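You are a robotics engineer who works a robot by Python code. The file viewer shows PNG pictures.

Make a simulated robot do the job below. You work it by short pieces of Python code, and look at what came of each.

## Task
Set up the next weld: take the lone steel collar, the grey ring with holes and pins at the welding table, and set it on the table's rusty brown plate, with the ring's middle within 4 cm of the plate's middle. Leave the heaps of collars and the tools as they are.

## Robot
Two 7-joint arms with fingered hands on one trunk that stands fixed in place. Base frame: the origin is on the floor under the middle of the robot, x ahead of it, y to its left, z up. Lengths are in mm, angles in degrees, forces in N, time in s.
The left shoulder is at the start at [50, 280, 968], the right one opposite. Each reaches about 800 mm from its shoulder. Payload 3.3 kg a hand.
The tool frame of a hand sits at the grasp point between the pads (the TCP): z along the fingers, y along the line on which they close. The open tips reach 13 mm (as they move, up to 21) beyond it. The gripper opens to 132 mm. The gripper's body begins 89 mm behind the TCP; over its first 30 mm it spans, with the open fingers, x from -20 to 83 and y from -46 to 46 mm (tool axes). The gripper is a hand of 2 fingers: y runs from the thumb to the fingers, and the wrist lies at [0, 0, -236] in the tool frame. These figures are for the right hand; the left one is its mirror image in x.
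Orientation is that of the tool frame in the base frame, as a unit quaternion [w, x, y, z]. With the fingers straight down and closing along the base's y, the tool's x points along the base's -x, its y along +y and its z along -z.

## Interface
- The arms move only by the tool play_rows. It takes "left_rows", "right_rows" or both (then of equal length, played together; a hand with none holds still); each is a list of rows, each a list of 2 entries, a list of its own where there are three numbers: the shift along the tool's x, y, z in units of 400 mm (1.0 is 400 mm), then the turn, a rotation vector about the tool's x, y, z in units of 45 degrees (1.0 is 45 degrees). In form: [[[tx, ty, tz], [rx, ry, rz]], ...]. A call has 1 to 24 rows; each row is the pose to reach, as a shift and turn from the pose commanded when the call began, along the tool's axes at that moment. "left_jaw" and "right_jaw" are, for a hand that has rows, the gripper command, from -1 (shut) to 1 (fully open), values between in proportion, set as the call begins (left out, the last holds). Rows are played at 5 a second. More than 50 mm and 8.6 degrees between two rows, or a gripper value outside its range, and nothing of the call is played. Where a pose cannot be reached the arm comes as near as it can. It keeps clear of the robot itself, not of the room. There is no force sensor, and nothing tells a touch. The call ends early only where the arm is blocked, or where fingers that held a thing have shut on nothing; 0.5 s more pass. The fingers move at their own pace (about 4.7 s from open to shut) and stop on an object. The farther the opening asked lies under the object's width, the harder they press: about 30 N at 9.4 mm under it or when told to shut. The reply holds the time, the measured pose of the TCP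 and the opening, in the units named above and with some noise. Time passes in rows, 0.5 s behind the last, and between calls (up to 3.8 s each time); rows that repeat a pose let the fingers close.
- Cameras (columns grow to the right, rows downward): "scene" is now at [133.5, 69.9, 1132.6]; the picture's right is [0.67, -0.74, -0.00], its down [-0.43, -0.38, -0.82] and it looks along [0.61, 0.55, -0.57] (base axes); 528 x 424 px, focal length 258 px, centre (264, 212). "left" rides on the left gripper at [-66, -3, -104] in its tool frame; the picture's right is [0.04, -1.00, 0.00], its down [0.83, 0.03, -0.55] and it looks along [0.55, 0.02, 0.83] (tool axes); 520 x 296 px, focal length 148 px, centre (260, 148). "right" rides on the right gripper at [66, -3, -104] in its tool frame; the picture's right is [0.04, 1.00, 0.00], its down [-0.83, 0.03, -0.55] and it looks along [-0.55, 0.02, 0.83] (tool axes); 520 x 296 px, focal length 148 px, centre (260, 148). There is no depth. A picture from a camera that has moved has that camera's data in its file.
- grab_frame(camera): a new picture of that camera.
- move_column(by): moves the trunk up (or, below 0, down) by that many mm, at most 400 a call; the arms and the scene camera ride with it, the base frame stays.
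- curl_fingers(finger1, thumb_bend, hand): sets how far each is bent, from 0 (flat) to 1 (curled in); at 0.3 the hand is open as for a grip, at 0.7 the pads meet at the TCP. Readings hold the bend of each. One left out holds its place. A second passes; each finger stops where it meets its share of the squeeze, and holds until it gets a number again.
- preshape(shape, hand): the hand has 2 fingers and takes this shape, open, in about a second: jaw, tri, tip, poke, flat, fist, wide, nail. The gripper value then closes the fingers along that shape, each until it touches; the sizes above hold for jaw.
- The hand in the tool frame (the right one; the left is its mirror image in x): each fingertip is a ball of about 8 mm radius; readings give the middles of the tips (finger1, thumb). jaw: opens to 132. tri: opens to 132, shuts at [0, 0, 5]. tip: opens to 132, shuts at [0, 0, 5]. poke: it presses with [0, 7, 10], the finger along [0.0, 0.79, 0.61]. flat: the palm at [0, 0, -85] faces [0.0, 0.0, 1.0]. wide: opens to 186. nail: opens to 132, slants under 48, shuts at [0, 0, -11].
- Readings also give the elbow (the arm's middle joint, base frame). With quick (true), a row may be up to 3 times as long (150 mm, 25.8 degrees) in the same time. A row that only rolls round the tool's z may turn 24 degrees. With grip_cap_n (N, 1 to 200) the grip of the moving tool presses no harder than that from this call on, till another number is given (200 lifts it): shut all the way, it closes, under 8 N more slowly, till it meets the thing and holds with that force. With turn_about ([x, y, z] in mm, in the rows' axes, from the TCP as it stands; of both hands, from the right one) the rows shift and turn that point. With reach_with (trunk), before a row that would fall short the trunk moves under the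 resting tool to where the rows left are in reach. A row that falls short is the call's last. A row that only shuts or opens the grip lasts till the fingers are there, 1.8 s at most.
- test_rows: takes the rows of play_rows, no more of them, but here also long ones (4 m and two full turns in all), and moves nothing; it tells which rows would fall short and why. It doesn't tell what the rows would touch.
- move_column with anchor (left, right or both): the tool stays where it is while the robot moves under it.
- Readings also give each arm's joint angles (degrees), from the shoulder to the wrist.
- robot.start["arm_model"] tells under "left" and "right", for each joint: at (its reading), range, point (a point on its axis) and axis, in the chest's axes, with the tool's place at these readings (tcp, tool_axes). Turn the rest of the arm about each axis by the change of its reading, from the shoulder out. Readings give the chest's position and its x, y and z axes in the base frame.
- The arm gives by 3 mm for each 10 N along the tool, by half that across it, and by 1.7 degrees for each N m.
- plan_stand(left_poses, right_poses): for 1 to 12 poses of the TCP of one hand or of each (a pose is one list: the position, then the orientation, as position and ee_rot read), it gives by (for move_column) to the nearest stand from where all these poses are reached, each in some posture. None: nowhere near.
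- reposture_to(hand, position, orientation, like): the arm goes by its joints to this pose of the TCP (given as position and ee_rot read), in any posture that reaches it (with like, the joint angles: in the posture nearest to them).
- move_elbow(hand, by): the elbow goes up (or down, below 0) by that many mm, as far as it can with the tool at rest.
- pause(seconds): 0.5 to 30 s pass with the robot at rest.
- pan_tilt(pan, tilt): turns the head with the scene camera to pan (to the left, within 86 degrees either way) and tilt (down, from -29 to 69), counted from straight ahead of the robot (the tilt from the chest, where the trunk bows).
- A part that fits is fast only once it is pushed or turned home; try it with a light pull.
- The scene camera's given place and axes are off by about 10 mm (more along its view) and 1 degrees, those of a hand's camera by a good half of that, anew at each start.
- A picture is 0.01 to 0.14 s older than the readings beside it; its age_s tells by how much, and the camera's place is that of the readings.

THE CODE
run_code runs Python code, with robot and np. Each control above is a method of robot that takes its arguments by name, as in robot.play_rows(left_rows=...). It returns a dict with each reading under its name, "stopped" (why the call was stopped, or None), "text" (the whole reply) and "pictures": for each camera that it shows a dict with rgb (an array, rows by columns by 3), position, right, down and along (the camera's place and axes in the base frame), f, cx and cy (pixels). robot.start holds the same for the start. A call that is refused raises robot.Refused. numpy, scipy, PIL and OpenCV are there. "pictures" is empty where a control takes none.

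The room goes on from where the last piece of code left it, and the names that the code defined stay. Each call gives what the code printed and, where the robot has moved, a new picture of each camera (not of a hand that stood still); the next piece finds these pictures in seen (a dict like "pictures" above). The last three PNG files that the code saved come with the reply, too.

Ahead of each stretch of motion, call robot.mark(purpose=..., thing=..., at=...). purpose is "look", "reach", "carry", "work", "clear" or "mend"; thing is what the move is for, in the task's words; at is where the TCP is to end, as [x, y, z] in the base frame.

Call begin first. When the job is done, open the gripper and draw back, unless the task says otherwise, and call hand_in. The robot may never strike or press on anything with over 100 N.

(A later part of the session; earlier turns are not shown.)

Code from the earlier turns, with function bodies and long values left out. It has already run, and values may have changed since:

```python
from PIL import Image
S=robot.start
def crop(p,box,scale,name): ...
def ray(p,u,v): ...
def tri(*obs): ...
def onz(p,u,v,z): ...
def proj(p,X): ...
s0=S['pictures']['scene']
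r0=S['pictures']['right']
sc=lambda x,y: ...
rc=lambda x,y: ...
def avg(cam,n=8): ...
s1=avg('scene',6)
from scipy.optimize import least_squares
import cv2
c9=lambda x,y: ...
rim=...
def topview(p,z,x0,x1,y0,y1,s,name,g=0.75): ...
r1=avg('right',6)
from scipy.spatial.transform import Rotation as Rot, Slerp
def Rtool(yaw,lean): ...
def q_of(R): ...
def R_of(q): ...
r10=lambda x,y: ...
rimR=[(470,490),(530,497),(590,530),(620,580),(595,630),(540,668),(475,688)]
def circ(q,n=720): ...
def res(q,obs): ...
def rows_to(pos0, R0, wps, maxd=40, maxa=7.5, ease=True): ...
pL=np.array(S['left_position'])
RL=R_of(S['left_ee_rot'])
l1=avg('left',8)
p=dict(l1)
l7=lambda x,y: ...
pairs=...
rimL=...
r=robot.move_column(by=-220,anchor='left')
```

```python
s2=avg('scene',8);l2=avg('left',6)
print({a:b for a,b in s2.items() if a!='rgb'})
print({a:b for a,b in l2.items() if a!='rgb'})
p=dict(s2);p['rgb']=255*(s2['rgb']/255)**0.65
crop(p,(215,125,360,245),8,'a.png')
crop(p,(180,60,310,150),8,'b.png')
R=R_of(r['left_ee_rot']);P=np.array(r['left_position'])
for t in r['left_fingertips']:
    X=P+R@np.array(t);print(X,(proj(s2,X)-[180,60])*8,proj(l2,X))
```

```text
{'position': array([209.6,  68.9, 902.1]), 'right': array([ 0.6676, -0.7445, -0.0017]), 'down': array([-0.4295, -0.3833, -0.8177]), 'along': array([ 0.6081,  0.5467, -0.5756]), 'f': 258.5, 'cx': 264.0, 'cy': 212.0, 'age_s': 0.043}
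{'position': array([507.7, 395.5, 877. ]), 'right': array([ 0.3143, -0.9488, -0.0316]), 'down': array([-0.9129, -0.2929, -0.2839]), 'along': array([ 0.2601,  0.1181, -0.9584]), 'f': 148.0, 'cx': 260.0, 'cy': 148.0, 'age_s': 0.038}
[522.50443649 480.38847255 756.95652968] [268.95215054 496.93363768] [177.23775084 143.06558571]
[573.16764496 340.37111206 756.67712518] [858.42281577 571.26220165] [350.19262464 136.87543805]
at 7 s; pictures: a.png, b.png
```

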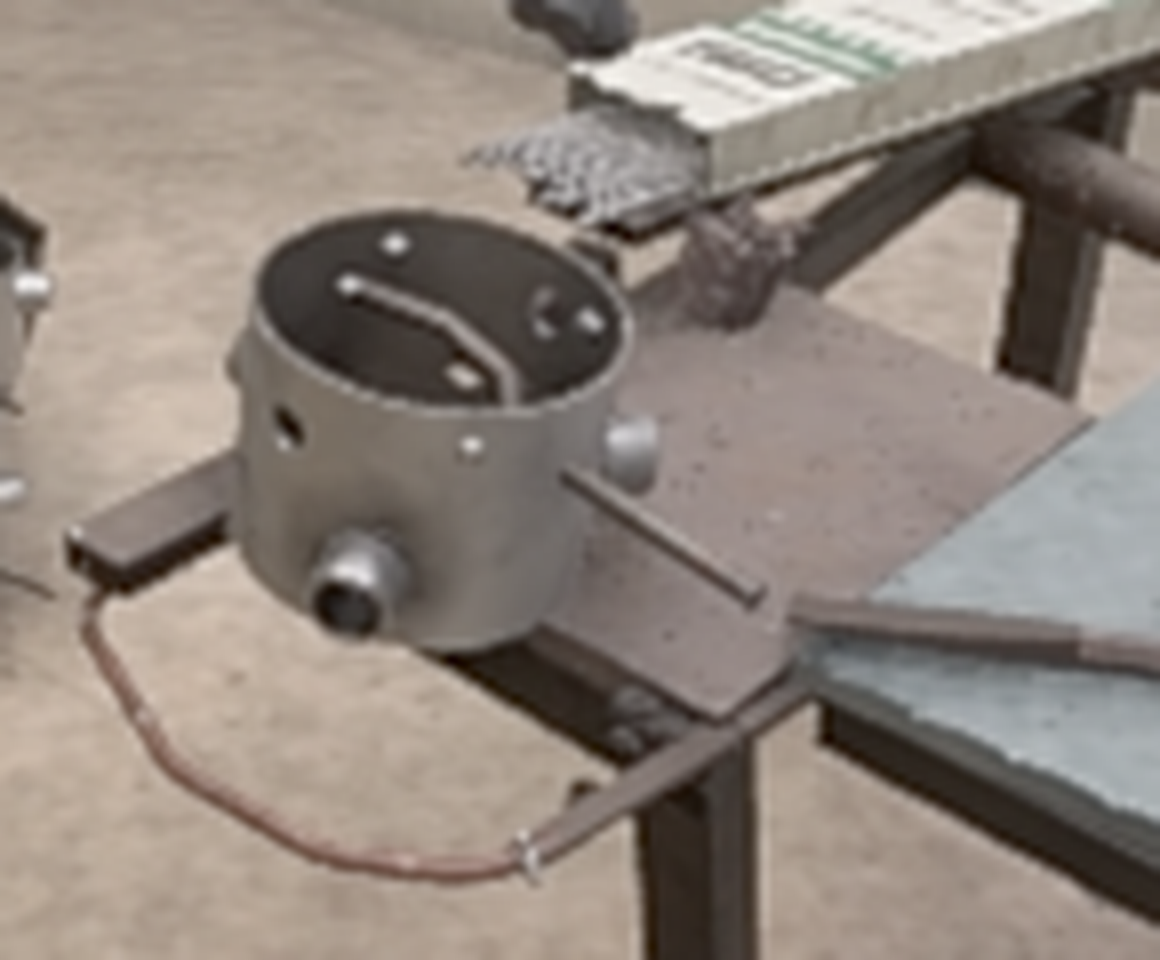

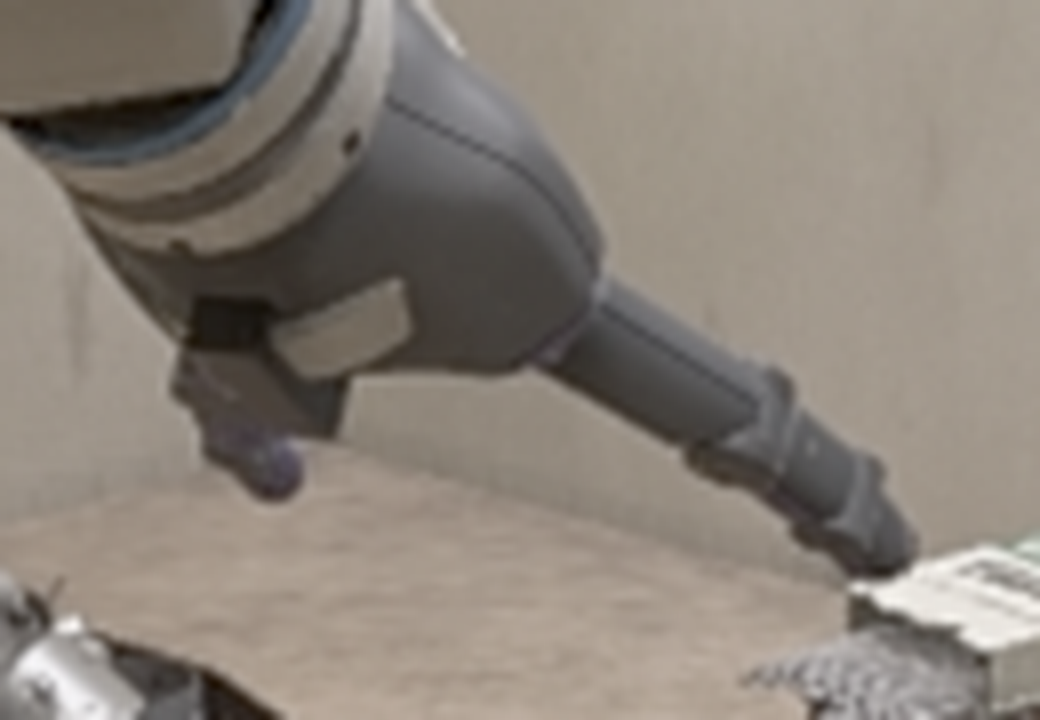

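```python
def toolview(p,P,R,x,name,s=4):
    zs=np.arange(30,-130,-1/s);ys=np.arange(110,-110,-1/s)
    Z,Y=np.meshgrid(zs,ys,indexing='ij')
    X=P+np.stack([np.full_like(Z,x),Y,Z],-1)@R.T
    uv=proj(p,X).astype(np.float32)
    im=cv2.remap((255*(np.asarray(p['rgb'])/255)**.6).astype(np.uint8),uv[...,0]-.5,uv[...,1]-.5,cv2.INTER_CUBIC)
    for z in range(-120,30,20):
        cv2.line(im,(0,int((30-z)*s)),(im.shape[1],int((30-z)*s)),(0,255,255),1);cv2.putText(im,str(z),(2,int((30-z)*s)-2),0,.45,(255,255,0),1)
    for y in range(-100,110,20):
        cv2.line(im,(int((110-y)*s),0),(int((110-y)*s),im.shape[0]),(0,255,255),1);cv2.putText(im,str(y),(int((110-y)*s)+2,12),0,.45,(255,255,0),1)
    Image.fromarray(im).save(name)
toolview(r1,np.array(S['right_position']),R_of(S['right_ee_rot']),0,'a.png')
toolview(s1,np.array(S['left_position']),R_of(S['left_ee_rot']),0,'b.png')
p=dict(l2);p['rgb']=255*(l2['rgb']/255)**0.8
crop(p,(125,110,385,210),5,'c.png')
```

```text
at 7 s; pictures: a.png, b.png, c.png
```

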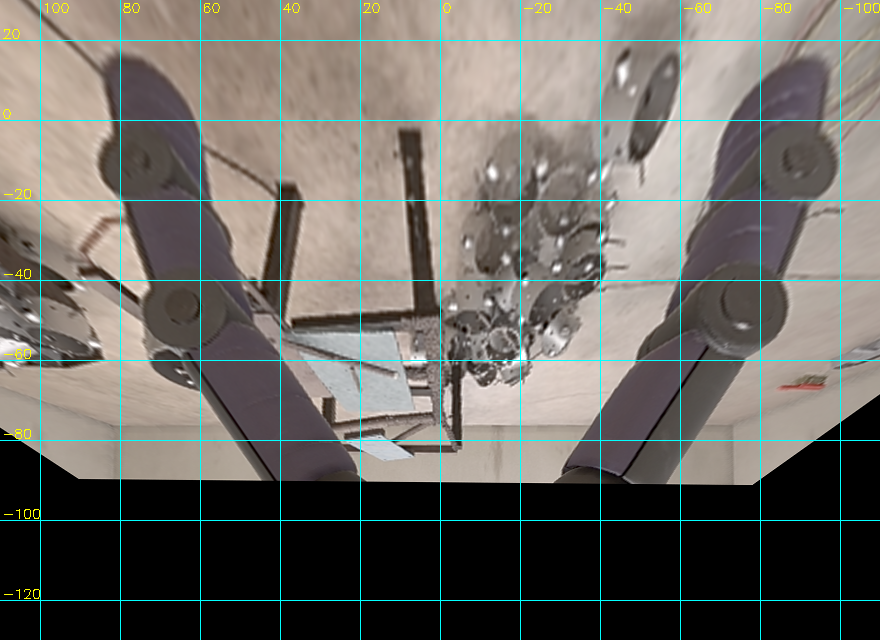

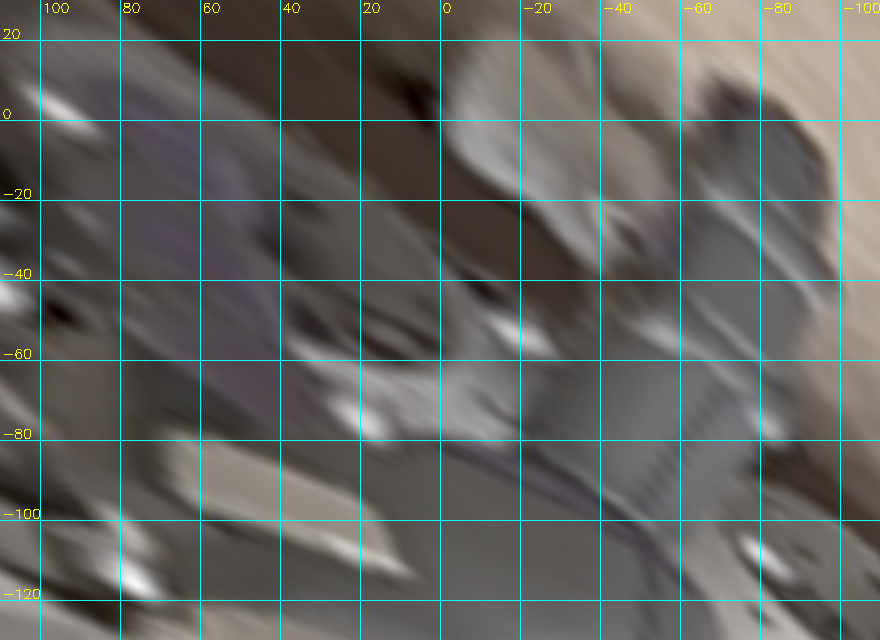

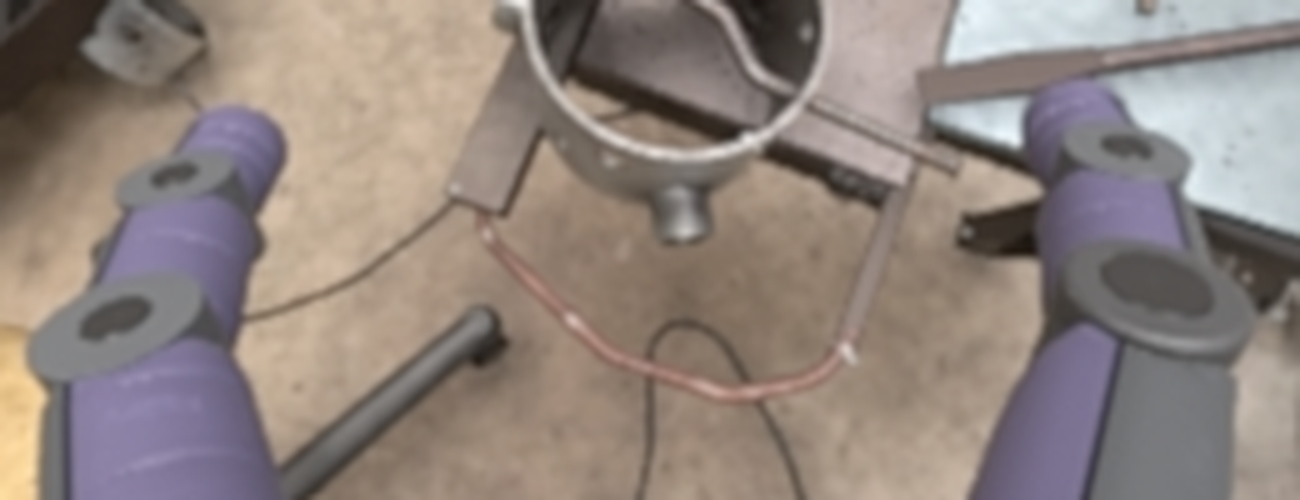

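```python
c8=lambda x,y:(s2,215+x/8,125+y/8)
s2pts={'wire end':(350,285),'dot':(395,242),'dot2':(590,319),'hole':(549,310),'pin tip':(757,597),'front stub':(345,607),'bar end':(75,535),'rod end':(528,858),'plate nr':(716,716),'plate fr':(1091,421),'file tip':(793,596),'dot3':(470,444)}
tracks={}
for n,(a,b) in pairs.items():
    if n in('left stub','lump'):continue
    tracks[n]=[c9(*a),l7(*b)]+([c8(*s2pts[n])] if n in s2pts else [])
tracks['wire end'].append(r10(502,592));tracks['dot'].append(r10(486,645));tracks['bar end'].append(r10(604,244))
tracks['blue fl']=[sc(650,342),l7(908,133),rc(465,543)]
tracks['hammer end']=[sc(793,573),rc(302,440),(l1,*proj(l1,[1000-456/2,650-989/2,555]))]
tracks['blue nr']=[sc(740,712),rc(297,346)];tracks['blue fr']=[sc(908,455),rc(258,538)]
tracks['lead1']=[l7(238,1005),c8(147,717),c9(148,722)]
P2=np.array(r['left_position']);R2=R_of(r['left_ee_rot'])
tipsL=[P2+R2@np.array(t) for t in r['left_fingertips']]
PR=np.array(S['right_position']);RR=R_of(S['right_ee_rot']);tipsR=[PR+RR@np.array(t) for t in S['right_fingertips']]
tips0=[pL+RL@np.array(t) for t in S['left_fingertips']]
known=[(tipsL[0],(s2,180+272/8,60+470/8)),(tipsL[1],(s2,180+885/8,60+544/8)),(tipsL[0],(l2,171.2,140.6)),(tipsL[1],(l2,341.5,135.4)),(tipsR[0],(r1,341.5,148.3)),(tipsR[1],(r1,158,141.5))]
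camid={id(s0):0,id(s1):0,id(s2):0,id(l1):1,id(l2):1,id(r0):2,id(r1):2}
def corr(p,c):
    B=np.stack([p['right'],p['down'],p['along']],1);B2=B@Rot.from_rotvec(np.radians(c[3:6])).as_matrix()
    q=dict(p);q['position']=np.array(p['position'])+B@c[:3];q['right'],q['down'],q['along']=B2.T;return q
rimS2=[(254,300),(275,250),(330,218),(405,207),(490,220),(570,255),(618,298),(630,335),(610,378),(560,404),(480,414),(400,407),(320,378),(272,338)]
rimobs=[c9(*a) for a in rim]+[l7(*a) for a in rimL]+[c8(*a) for a in rimS2]
def rimres(p,u,v,q):
    n=Rot.from_rotvec([q[4],q[5],0]).as_matrix()[:,2];o,d=ray(p,u,v);c=np.array(q[:3])
    X=o+d*((c-o)@n)/(d@n);e=(X-c)/np.linalg.norm(X-c);Y=c+e*q[3];t=np.cross(n,e)
    a=proj(p,Y);b=proj(p,Y+t)-a;b/=np.linalg.norm(b);w=np.array([u,v])-a
    return w[0]*b[1]-w[1]*b[0]
def BA():
    names=list(tracks);X0=np.array([tri(*tracks[n])[0] for n in names])
    def F(x):
        C=x[:18].reshape(3,6);q=x[18:24];X=x[24:].reshape(-1,3);cache={}
        def cp(p):
            if id(p) not in cache:cache[id(p)]=corr(p,C[camid[id(p)]])
            return cache[id(p)]
        out=[C[0]/[7,7,12,.7,.7,.7],C[1]/[4,4,6,.45,.45,.45],C[2]/[4,4,6,.45,.45,.45]]
        for n,Xi in zip(names,X):
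            for p,u,v in tracks[n]:out.append((proj(cp(p),Xi)-[u,v])/.5)
        for Xi,(p,u,v) in known:out.append((proj(cp(p),Xi)-[u,v])/.8)
        out.append([rimres(cp(p),u,v,q)/.5 for p,u,v in rimobs])
        return np.concatenate(out)
    f=least_squares(F,np.r_[np.zeros(18),636,440,646,54,.2,.02,X0.ravel()],loss='soft_l1',x_scale='jac')
    print('rms',np.sqrt(np.mean(f.fun**2)),np.abs(f.fun).max())
    return f.x[:18].reshape(3,6),f.x[18:24],dict(zip(names,f.x[24:].reshape(-1,3)))
np.set_printoptions(suppress=True,precision=2)
C,ring,pts=BA();print(C,ring.round(3).tolist())
Rr=Rot.from_rotvec([ring[4],ring[5],0]).as_matrix()
for n,X in pts.items():
    l=Rr.T@(X-ring[:3]);print(n,X,'r,az,h',round(np.hypot(*l[:2])),round(np.degrees(np.arctan2(l[1],l[0]))),round(l[2]))
s2c=corr(s2,C[0]);l1c=corr(l1,C[1])
bot=[(s2c,215+x/8,125+y/8) for x,y in [(245,562),(290,606),(420,649),(470,650),(520,636),(560,600)]]
f=least_squares(lambda h:[rimres(p,u,v,np.r_[ring[:3]-h[0]*Rr[:,2],ring[3]+2,ring[4:]]) for p,u,v in bot],[90.]);print('height',f.x,f.fun)
topview(l1c,float(pts['plate nr'][2]),600,950,280,580,3,'a.png')
```

```text
rms 0.5390394670465428 2.991893065877548
[[-6.93  1.53  3.04 -0.44  0.57  0.14]
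 [ 5.51  2.19 -2.39  0.15  0.21 -0.42]
 [ 6.68 -1.98  6.58  0.44 -0.35 -0.02]] [641.515, 437.144, 636.48, 55.767, 0.173, -0.008]
wire end [660.86 492.35 620.53] r,az,h 55 70 -25
dot [671.1  482.56 634.07] r,az,h 53 56 -10
dot2 [690.2  418.71 620.85] r,az,h 53 -23 -13
hole [696.75 439.43 614.83] r,az,h 55 -2 -22
pin tip [633.11 316.37 589.44] r,az,h 127 -94 -26
front stub [574.54 415.67 572.31] r,az,h 75 -155 -59
bar end [565.82 524.36 556.28] r,az,h 105 137 -93
rod end [557.11 332.69 534.14] r,az,h 147 -125 -82
plate nr [637.1  326.54 541.19] r,az,h 125 -92 -75
plate fr [880.13 326.31 542.6 ] r,az,h 269 -28 -75
file tip [690.31 336.19 553.6 ] r,az,h 124 -67 -65
dot3 [609.25 400.26 615.96] r,az,h 51 -129 -14
blue fl [943.17 319.15 551.23] r,az,h 328 -24 -66
hammer end [774.42 149.29 558.43] r,az,h 325 -66 -28
blue nr [659.62 134.11 556.08] r,az,h 313 -87 -27
blue fr [937.94 130.24 554.01] r,az,h 433 -47 -31
lead1 [529.6  455.41 537.28] r,az,h 113 179 -100
height [84.75] [ 0.43  0.33 -0.07 -0.46 -0.38  0.53]
at 7 s; pictures: a.png
```

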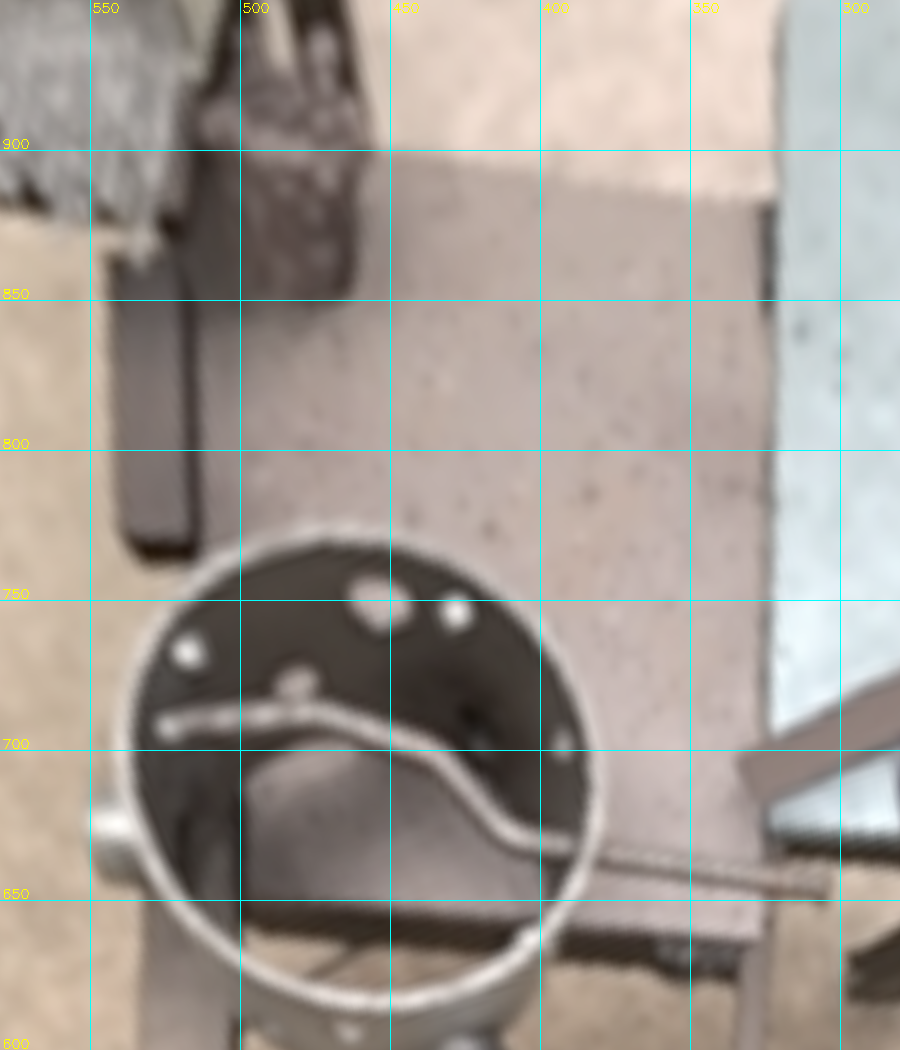

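```python
LEAN=50
Rg=Rr@Rtool(28,LEAN)
G=ring[:3]-24*Rr[:,2]+2*Rg[:,2]
pre=G-65*Rg[:,2]+np.array([0,0,5])
print(G,pre)
for wps in ([(pre,Rg),(G,Rg)],[(pre,Rg),(G,Rg),(G+[0,0,35],Rg),([768,420,630],Rtool(20,LEAN)),([768,420,597],Rtool(20,LEAN))],[(pre,Rg),(G,Rg),(G+[0,0,35],Rg),([768,420,630],Rtool(14,LEAN)),([778,420,597],Rtool(14,LEAN))]):
    print(robot.test_rows(left_rows=rows_to(P2,R2,wps))['text'])
```

```text
[643.07 442.2  611.71] [598.79 412.02 653.5 ]
every row is in reach
left fingertips at the last pose, as now bent (base frame): [[611.0, 509.0, 619.0], [682.0, 380.0, 597.0]]
left hand would fall short: row 9 (row 9: joint 2 at its end (1 is at the shoulder); short by 6.0 mm and 1.0 degrees; another posture of the arm reaches the last pose; with reach_with the robot looks for a place from which the rows are in reach)
left fingertips at the last pose, as now bent (base frame): [[746.0, 492.0, 593.0], [798.0, 352.0, 593.0]]
every row is in reach
left fingertips at the last pose, as now bent (base frame): [[763.0, 494.0, 593.0], [800.0, 349.0, 593.0]]
at 7 s; pictures: scene
```

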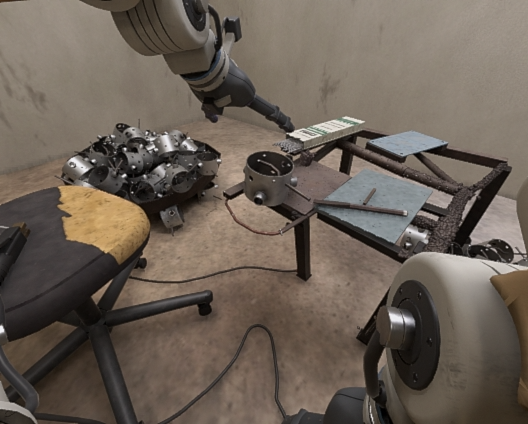

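```python
robot.mark(purpose='reach',thing='lone steel collar',at=G.round(1).tolist())
r=robot.play_rows(left_rows=rows_to(P2-[0,0,2],R2,[(pre,Rg)],maxd=22,maxa=4))
print(r['text']);print(pre,np.array(q_of(Rg)).round(3).tolist())
s3=avg('scene',5);l3=avg('left',5)
def overlay(p,c,box,scale,name,ptsl,g=.7):
    q=corr(p,c);im=Image.fromarray((255*(np.asarray(p['rgb'])/255)**g).astype(np.uint8)).crop(box);im=np.array(im.resize((im.width*scale,im.height*scale),Image.LANCZOS))
    for X in ptsl:
        u=(proj(q,X)-box[:2])*scale;cv2.circle(im,(int(u[0]),int(u[1])),2,(255,0,0),-1)
    Image.fromarray(im).save(name)
def tips(r):
    return [np.array(r['left_position'])+R_of(r['left_ee_rot'])@np.array(t) for t in r['left_fingertips']]
overlay(l3,C[1],(140,40,380,220),5,'a.png',list(circ(ring,40))+tips(r))
overlay(s3,C[0],(200,100,345,230),7,'b.png',list(circ(ring,40))+tips(r))
```

```text
time: 8.7
left_position: [597.3, 412.8, 654.1]
left_ee_rot: [0.43, -0.187, 0.866, 0.176]
left_finger_gap: 132.1
left_shape: jaw
left_bend: [0.3, 0.3]
left_fingertips: [[-0.5, 73.7, 4.6], [-0.5, -75.2, 5.3]]
left_joint angles: [-21.1, 146.5, 48.7, 113.2, -79.3, -24.3, -83.8]
left_elbow: [289.1, 420.6, 911.8]
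right_position: [281.6, 42.2, 565.8]
right_ee_rot: [-0.048, 0.0, 0.999, -0.001]
right_finger_gap: 131.7
right_shape: jaw
right_bend: [0.3, 0.3]
right_fingertips: [[1.0, 74.3, 4.6], [0.2, -74.6, 4.7]]
right_joint angles: [145.4, -16.6, -87.7, 98.7, -73.7, 34.2, 121.1]
right_elbow: [327.1, -170.3, 891.4]
left joints allow a turn about the tool's z of: [80.0, -250.0]
trunk travel left (down, up): [-32.0, 729.0]
chest position: [84.3, 1.3, 749.1]
chest axes: [[0.9208, -0.0006, -0.39], [-0.0001, 1.0, -0.0018], [0.39, 0.0017, 0.9208]]
head pan, tilt: [41.9, 34.9]
[598.79 412.02 653.5 ] [0.431, -0.183, 0.866, 0.177]
at 9 s; pictures: scene, left, a.png, b.png
```

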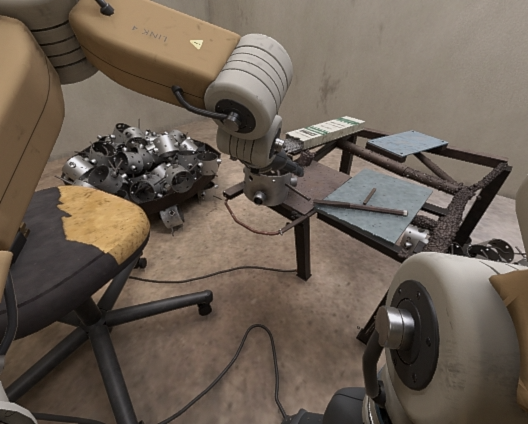

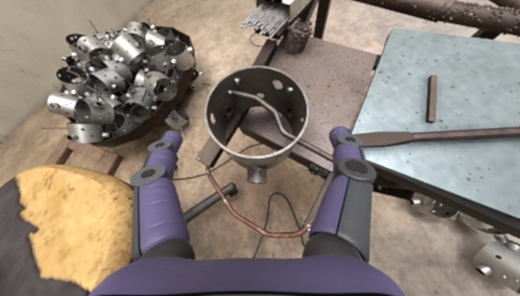

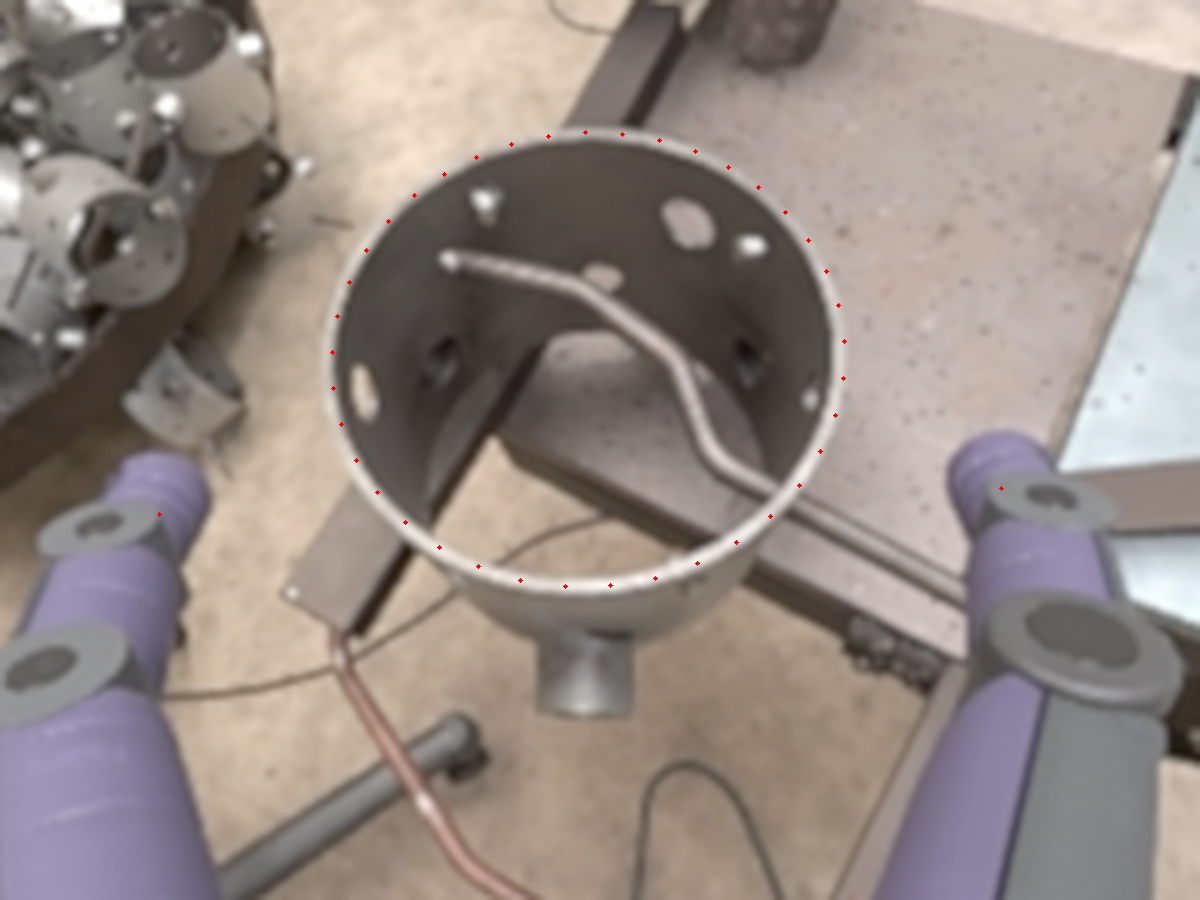

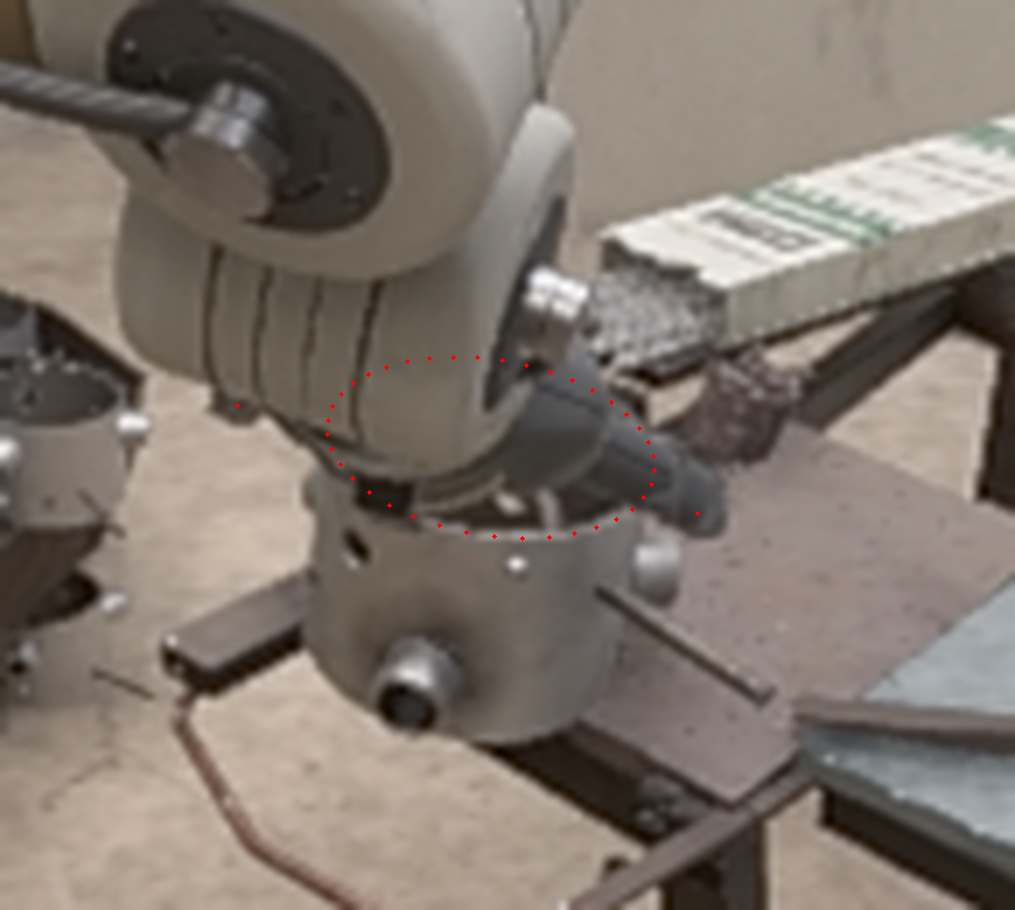

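```python
t=robot.test_rows(left_rows=rows_to(pre,Rg,[(G,Rg),(G+[0,0,30],Rg),([768,420,630],Rtool(14,LEAN)),([768,420,598],Rtool(14,LEAN))],maxd=15,maxa=3))
print(t['text'])
if 'every row' in t['text']:
    r=robot.play_rows(left_rows=rows_to(pre,Rg,[(G+[1,-.5,0],Rg)],maxd=12))
    print(r['text'],G)
    s4=avg('scene',4);l4=avg('left',4)
    overlay(l4,C[1],(130,50,390,260),4,'a.png',list(circ(ring,40))+tips(r))
    overlay(s4,C[0],(200,100,345,230),7,'b.png',list(circ(ring,40))+tips(r))
```

```text
every row is in reach
left fingertips at the last pose, as now bent (base frame): [[754.0, 493.0, 596.0], [790.0, 349.0, 596.0]]
time: 10.5
left_position: [645.0, 442.4, 614.0]
left_ee_rot: [0.432, -0.186, 0.865, 0.176]
left_finger_gap: 132.1
left_shape: jaw
left_bend: [0.3, 0.3]
left_fingertips: [[-0.5, 73.7, 4.6], [-0.5, -75.2, 5.3]]
left_joint angles: [-30.4, 143.8, 47.1, 100.1, -68.6, -30.5, -97.5]
left_elbow: [309.9, 435.8, 875.3]
right_position: [281.6, 42.1, 565.7]
right_ee_rot: [-0.051, 0.0, 0.999, -0.001]
right_finger_gap: 131.7
right_shape: jaw
right_bend: [0.3, 0.3]
right_fingertips: [[1.0, 74.3, 4.6], [0.2, -74.6, 4.7]]
right_joint angles: [145.4, -16.6, -87.6, 98.7, -73.7, 34.2, 121.1]
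right_elbow: [324.2, -169.0, 888.9]
left joints allow a turn about the tool's z of: [70.0, -280.0]
trunk travel left (down, up): [-32.0, 729.0]
chest position: [85.9, 1.2, 749.0]
chest axes: [[0.9207, -0.0007, -0.3902], [0.0, 1.0, -0.0019], [0.3902, 0.0017, 0.9207]]
head pan, tilt: [41.9, 34.9] [643.07 442.2  611.71]
at 11 s; pictures: scene, left, a.png, b.png
```

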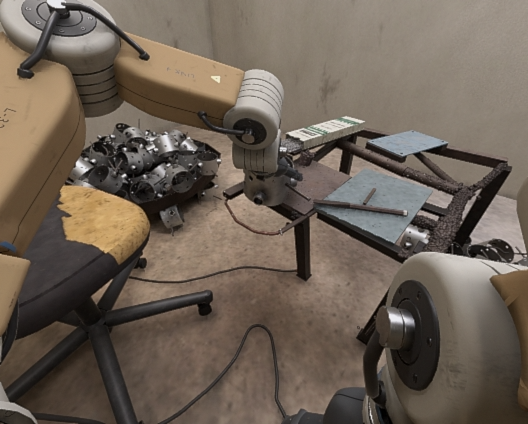

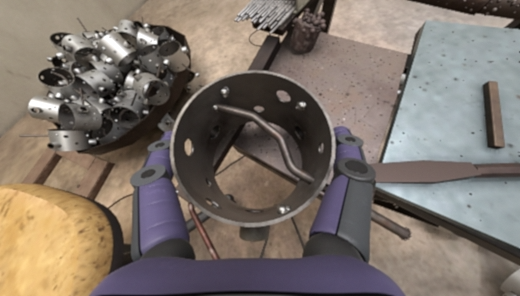

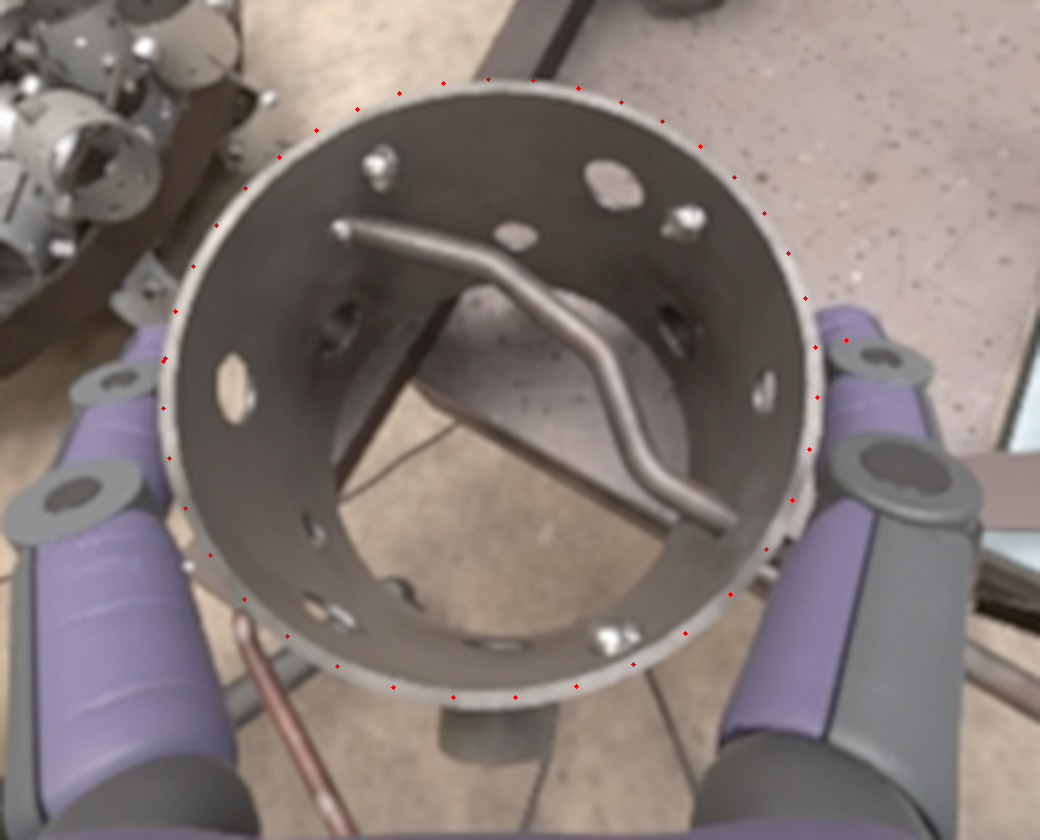

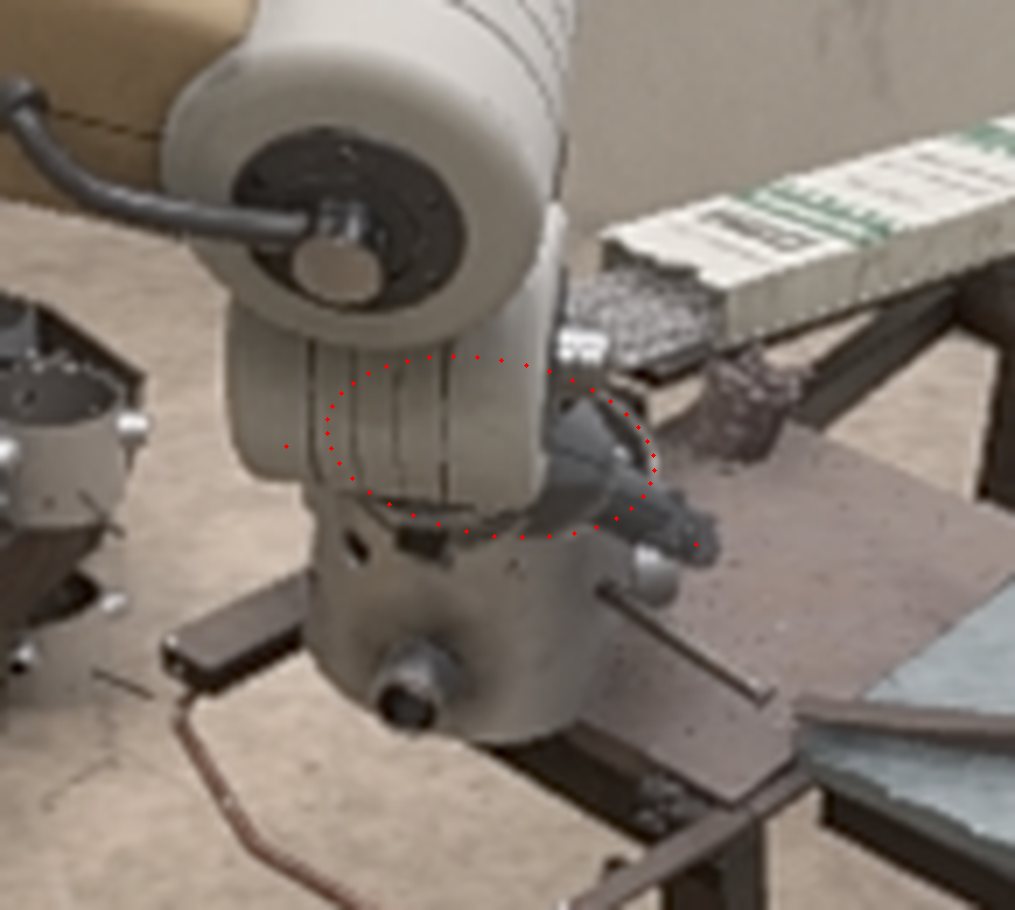

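```python
Z=[[0,0,0],[0,0,0]]
r=robot.play_rows(left_rows=[Z],left_jaw=-1)
print(r['text'])
s5=avg('scene',4);l5=avg('left',4)
overlay(l5,C[1],(130,50,390,260),4,'a.png',list(circ(ring,40))+tips(r))
overlay(s5,C[0],(200,100,345,230),7,'b.png',list(circ(ring,40))+tips(r))
```

```text
time: 12.4
left_position: [645.2, 442.1, 613.6]
left_ee_rot: [0.431, -0.185, 0.865, 0.176]
left_finger_gap: 106.6
left_shape: jaw
left_bend: [0.38, 0.39]
left_fingertips: [[-0.3, 60.4, 6.8], [0.1, -60.5, 4.9]]
left_joint angles: [-30.4, 143.8, 47.1, 100.2, -68.5, -30.5, -97.4]
left_elbow: [307.5, 437.3, 876.0]
right_position: [281.7, 42.1, 565.5]
right_ee_rot: [-0.051, 0.0, 0.999, -0.001]
right_finger_gap: 131.7
right_shape: jaw
right_bend: [0.3, 0.3]
right_fingertips: [[1.0, 74.3, 4.6], [0.2, -74.6, 4.7]]
right_joint angles: [145.4, -16.6, -87.7, 98.7, -73.7, 34.2, 121.1]
right_elbow: [324.2, -169.0, 888.9]
left joints allow a turn about the tool's z of: [70.0, -280.0]
trunk travel left (down, up): [-32.0, 729.0]
chest position: [86.0, 1.2, 748.9]
chest axes: [[0.9207, -0.0008, -0.3904], [0.0, 1.0, -0.0019], [0.3904, 0.0017, 0.9207]]
head pan, tilt: [41.9, 34.9]
at 12 s; pictures: scene, left, a.png, b.png
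```

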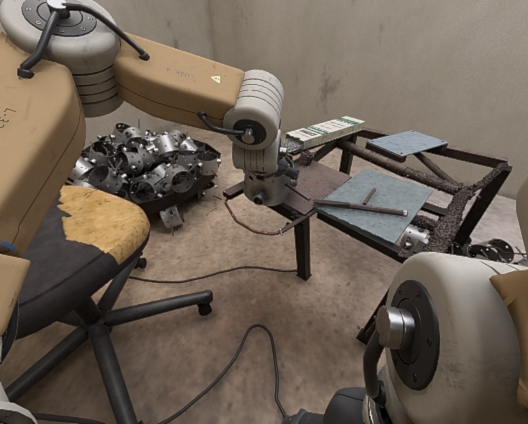

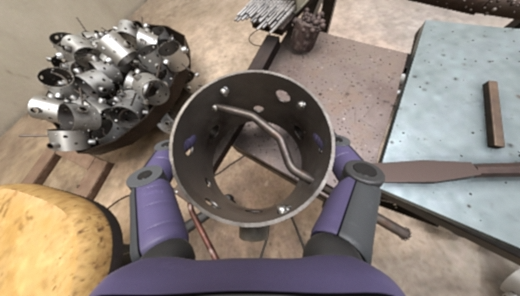

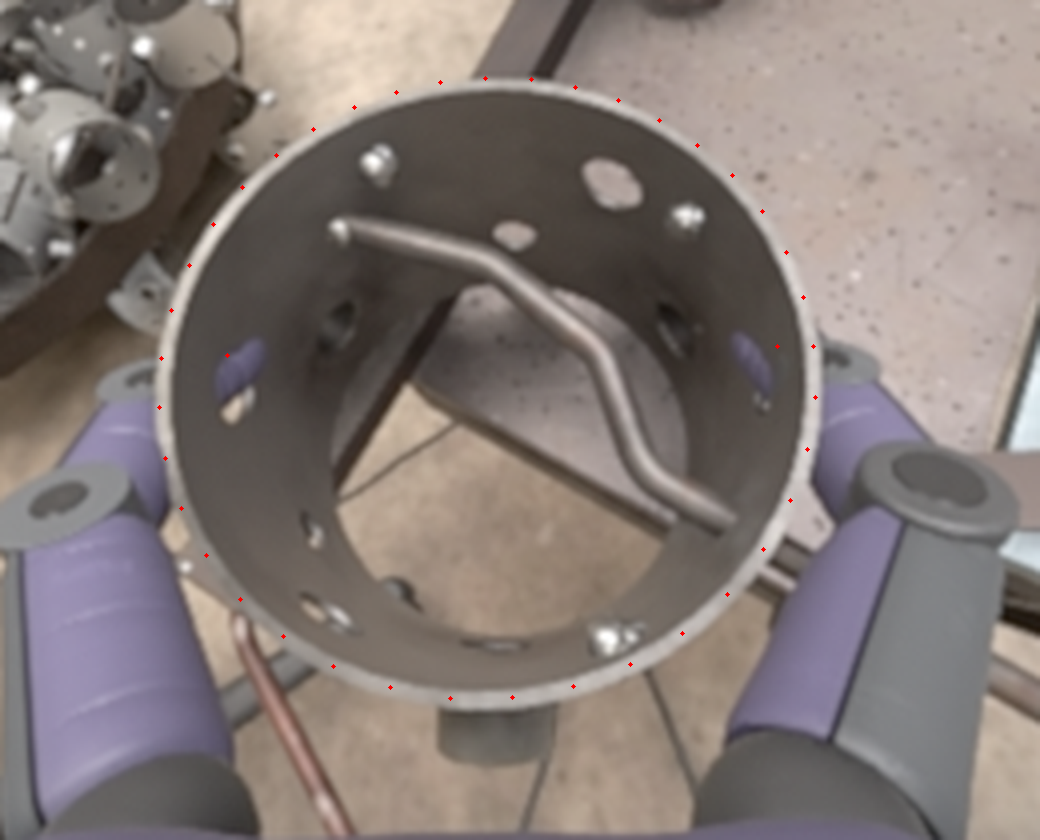

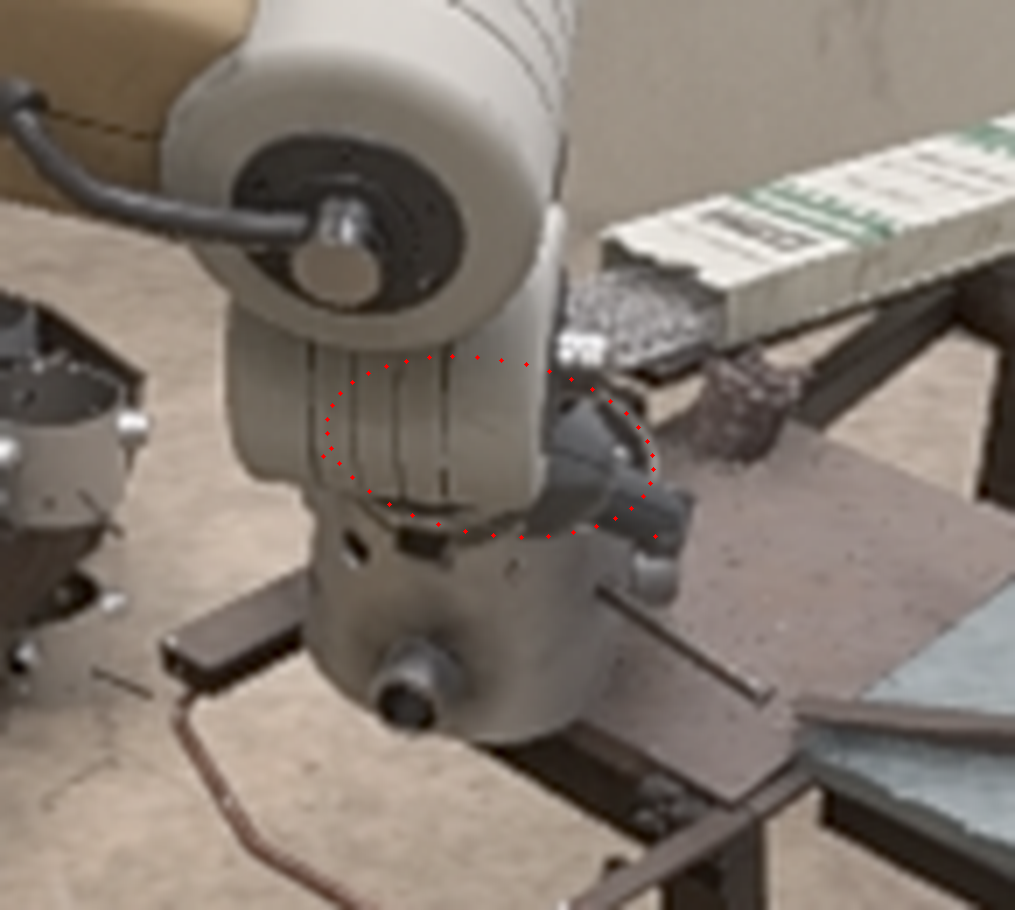

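```python
Gc=G+[1,-.5,0]
robot.mark(purpose='carry',thing='lone steel collar',at=[770,420,603])
U=Gc+[6,0,36]
r=robot.play_rows(left_rows=rows_to(Gc,Rg,[(U,Rg)],maxd=8))
print(r['text'])
s6=avg('scene',5);l6=avg('left',5)
def moved(r,q0=ring,P0=np.array([645.2,442.1,613.6]),R0=R_of([0.431,-0.185,0.865,0.176]),h=0):
    return (circ(np.r_[q0[:3]-h*Rr[:,2],q0[3:]],40)-P0)@R0@R_of(r['left_ee_rot']).T+np.array(r['left_position'])
overlay(l6,C[1],(130,50,390,260),4,'a.png',list(moved(r))+list(moved(r,h=85))+tips(r))
overlay(s6,C[0],(200,100,345,230),7,'b.png',list(moved(r))+list(moved(r,h=85))+tips(r))
```

```text
time: 13.8
left_position: [650.3, 442.7, 649.5]
left_ee_rot: [0.431, -0.186, 0.865, 0.175]
left_finger_gap: 106.1
left_shape: jaw
left_bend: [0.38, 0.39]
left_fingertips: [[-0.3, 60.4, 6.8], [0.1, -60.5, 4.9]]
left_joint angles: [-26.4, 144.9, 47.9, 97.3, -69.8, -25.7, -100.4]
left_elbow: [299.3, 430.2, 893.2]
right_position: [281.7, 42.2, 565.6]
right_ee_rot: [-0.051, 0.0, 0.999, -0.001]
right_finger_gap: 131.7
right_shape: jaw
right_bend: [0.3, 0.3]
right_fingertips: [[1.0, 74.3, 4.6], [0.2, -74.6, 4.7]]
right_joint angles: [145.4, -16.6, -87.6, 98.8, -73.7, 34.2, 121.2]
right_elbow: [324.2, -169.0, 888.9]
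left joints allow a turn about the tool's z of: [70.0, -280.0]
trunk travel left (down, up): [-32.0, 729.0]
chest position: [86.4, 1.5, 748.9]
chest axes: [[0.9205, -0.0009, -0.3908], [0.0, 1.0, -0.0023], [0.3908, 0.0021, 0.9205]]
head pan, tilt: [41.9, 34.9]
at 14 s; pictures: scene, left, a.png, b.png
```

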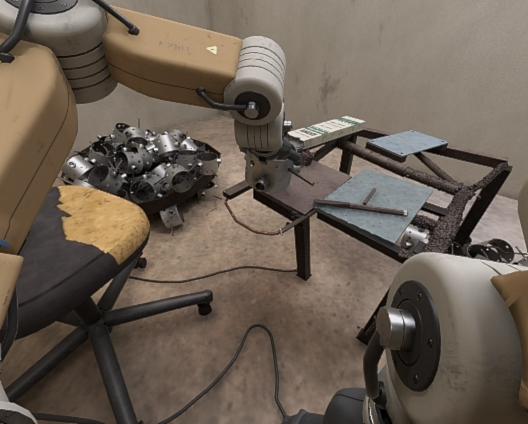

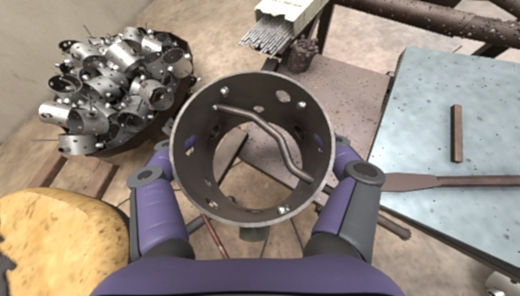

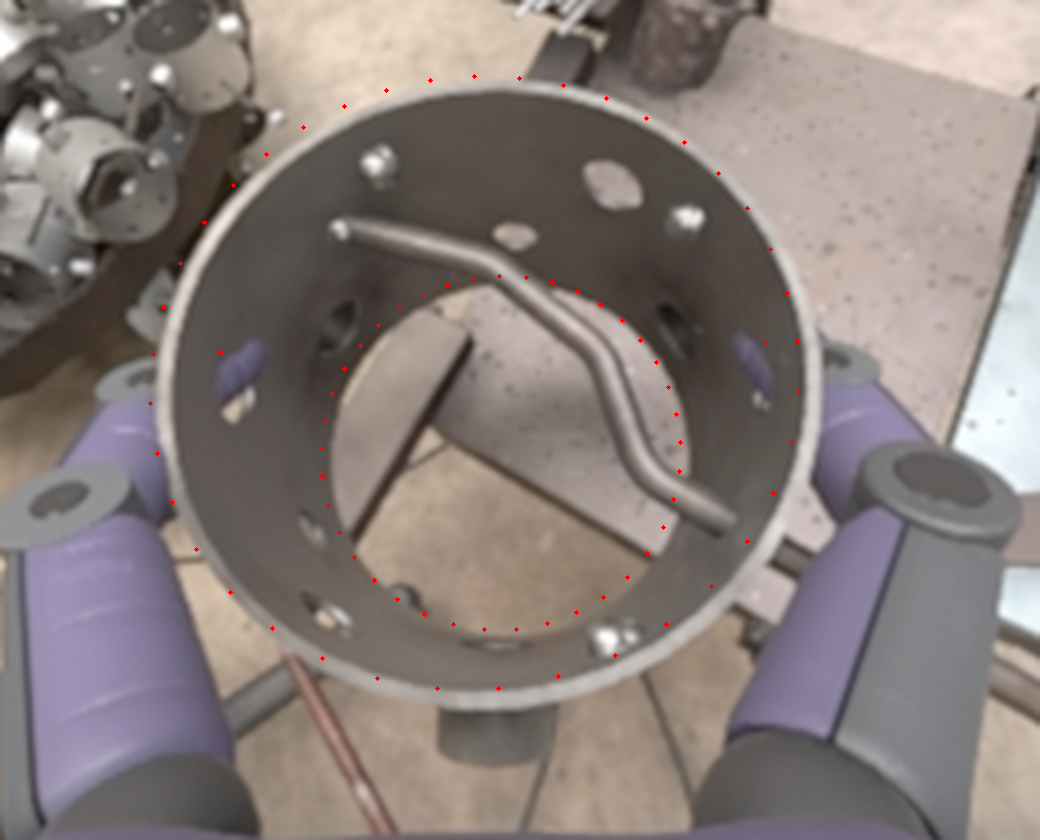

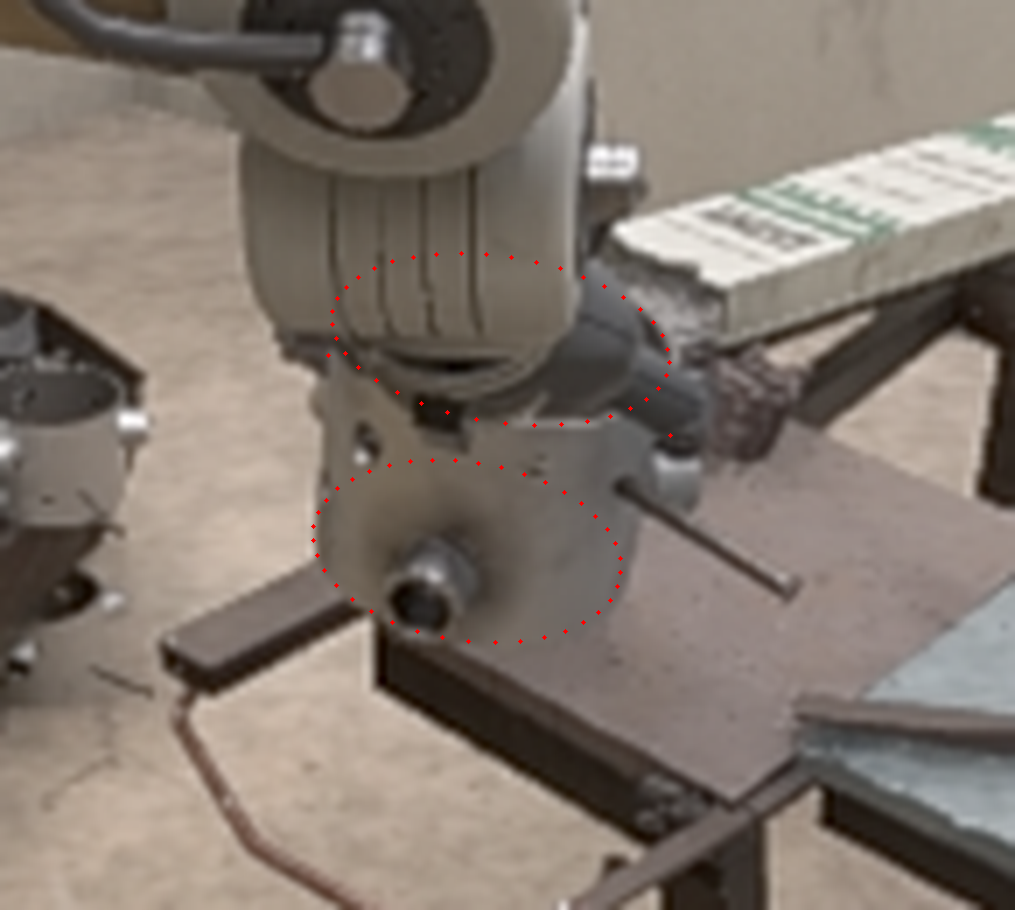

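```python
from scipy.ndimage import gaussian_filter
def patch(p,z,x0,x1,y0,y1):
    X,Y=np.meshgrid(np.arange(x0,x1,1.),np.arange(y0,y1,1.),indexing='ij')
    uv=proj(p,np.stack([X,Y,np.full_like(X,z)],-1)).astype(np.float32)
    im=cv2.remap(np.asarray(p['rgb']).mean(2).astype(np.float32),uv[...,0]-.5,uv[...,1]-.5,cv2.INTER_CUBIC)
    im=gaussian_filter(im,1.8)-gaussian_filter(im,6);im=im[5:-5,5:-5];return (im-im.mean())/im.std()
for a,b in ((l1,l3),(l2,l3),(l1,l4),(l2,l5)):
    ac,bc=corr(a,C[1]),corr(b,C[1]);zs=np.arange(525,560,1.)
    sco=[(patch(ac,z,765,860,345,430)*patch(bc,z,765,860,345,430)).mean() for z in zs]
    print(zs[np.argmax(sco)],max(sco))
s6c=corr(s6,C[0])
print('near-left',onz(s6c,200+375/7,100+612/7,542),'near-right',onz(s6c,200+732/7,100+802/7,542))
print('near-left L',onz(corr(l6,C[1]),130+432/4,50+422/4,542))
Rp=Rtool(14,LEAN);T=np.array([770,419,601.])
wps=[([700,432,642],Rot.from_matrix(Rg).__mul__(Rot.from_rotvec(.5*Rot.from_matrix(Rg.T@Rp).as_rotvec())).as_matrix()),([752,422,630],Rp),([767,419.5,620],Rp)]
rows=rows_to(U,Rg,wps,maxd=15,maxa=3)
def row(p0,R0,p,R): return [(R0.T@(np.array(p)-p0)/400).tolist(),(np.degrees(Rot.from_matrix(R0.T@R).as_rotvec())/45).tolist()]
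rows+=[row(U,Rg,T+[0,0,h],Rp) for h in (12,7,3,0)]
print(len(rows),robot.test_rows(left_rows=rows)['text'])
```

```text
542.0 0.87649876
550.0 0.75844723
537.0 0.82488865
548.0 0.8180207
near-left [648.6 500.8 542. ] near-right [636.  325.6 542. ]
near-left L [650.  496.7 542. ]
13 every row is in reach
left fingertips at the last pose, as now bent (base frame): [[759.0, 480.0, 599.0], [789.0, 362.0, 599.0]]
at 14 s; pictures: scene
```

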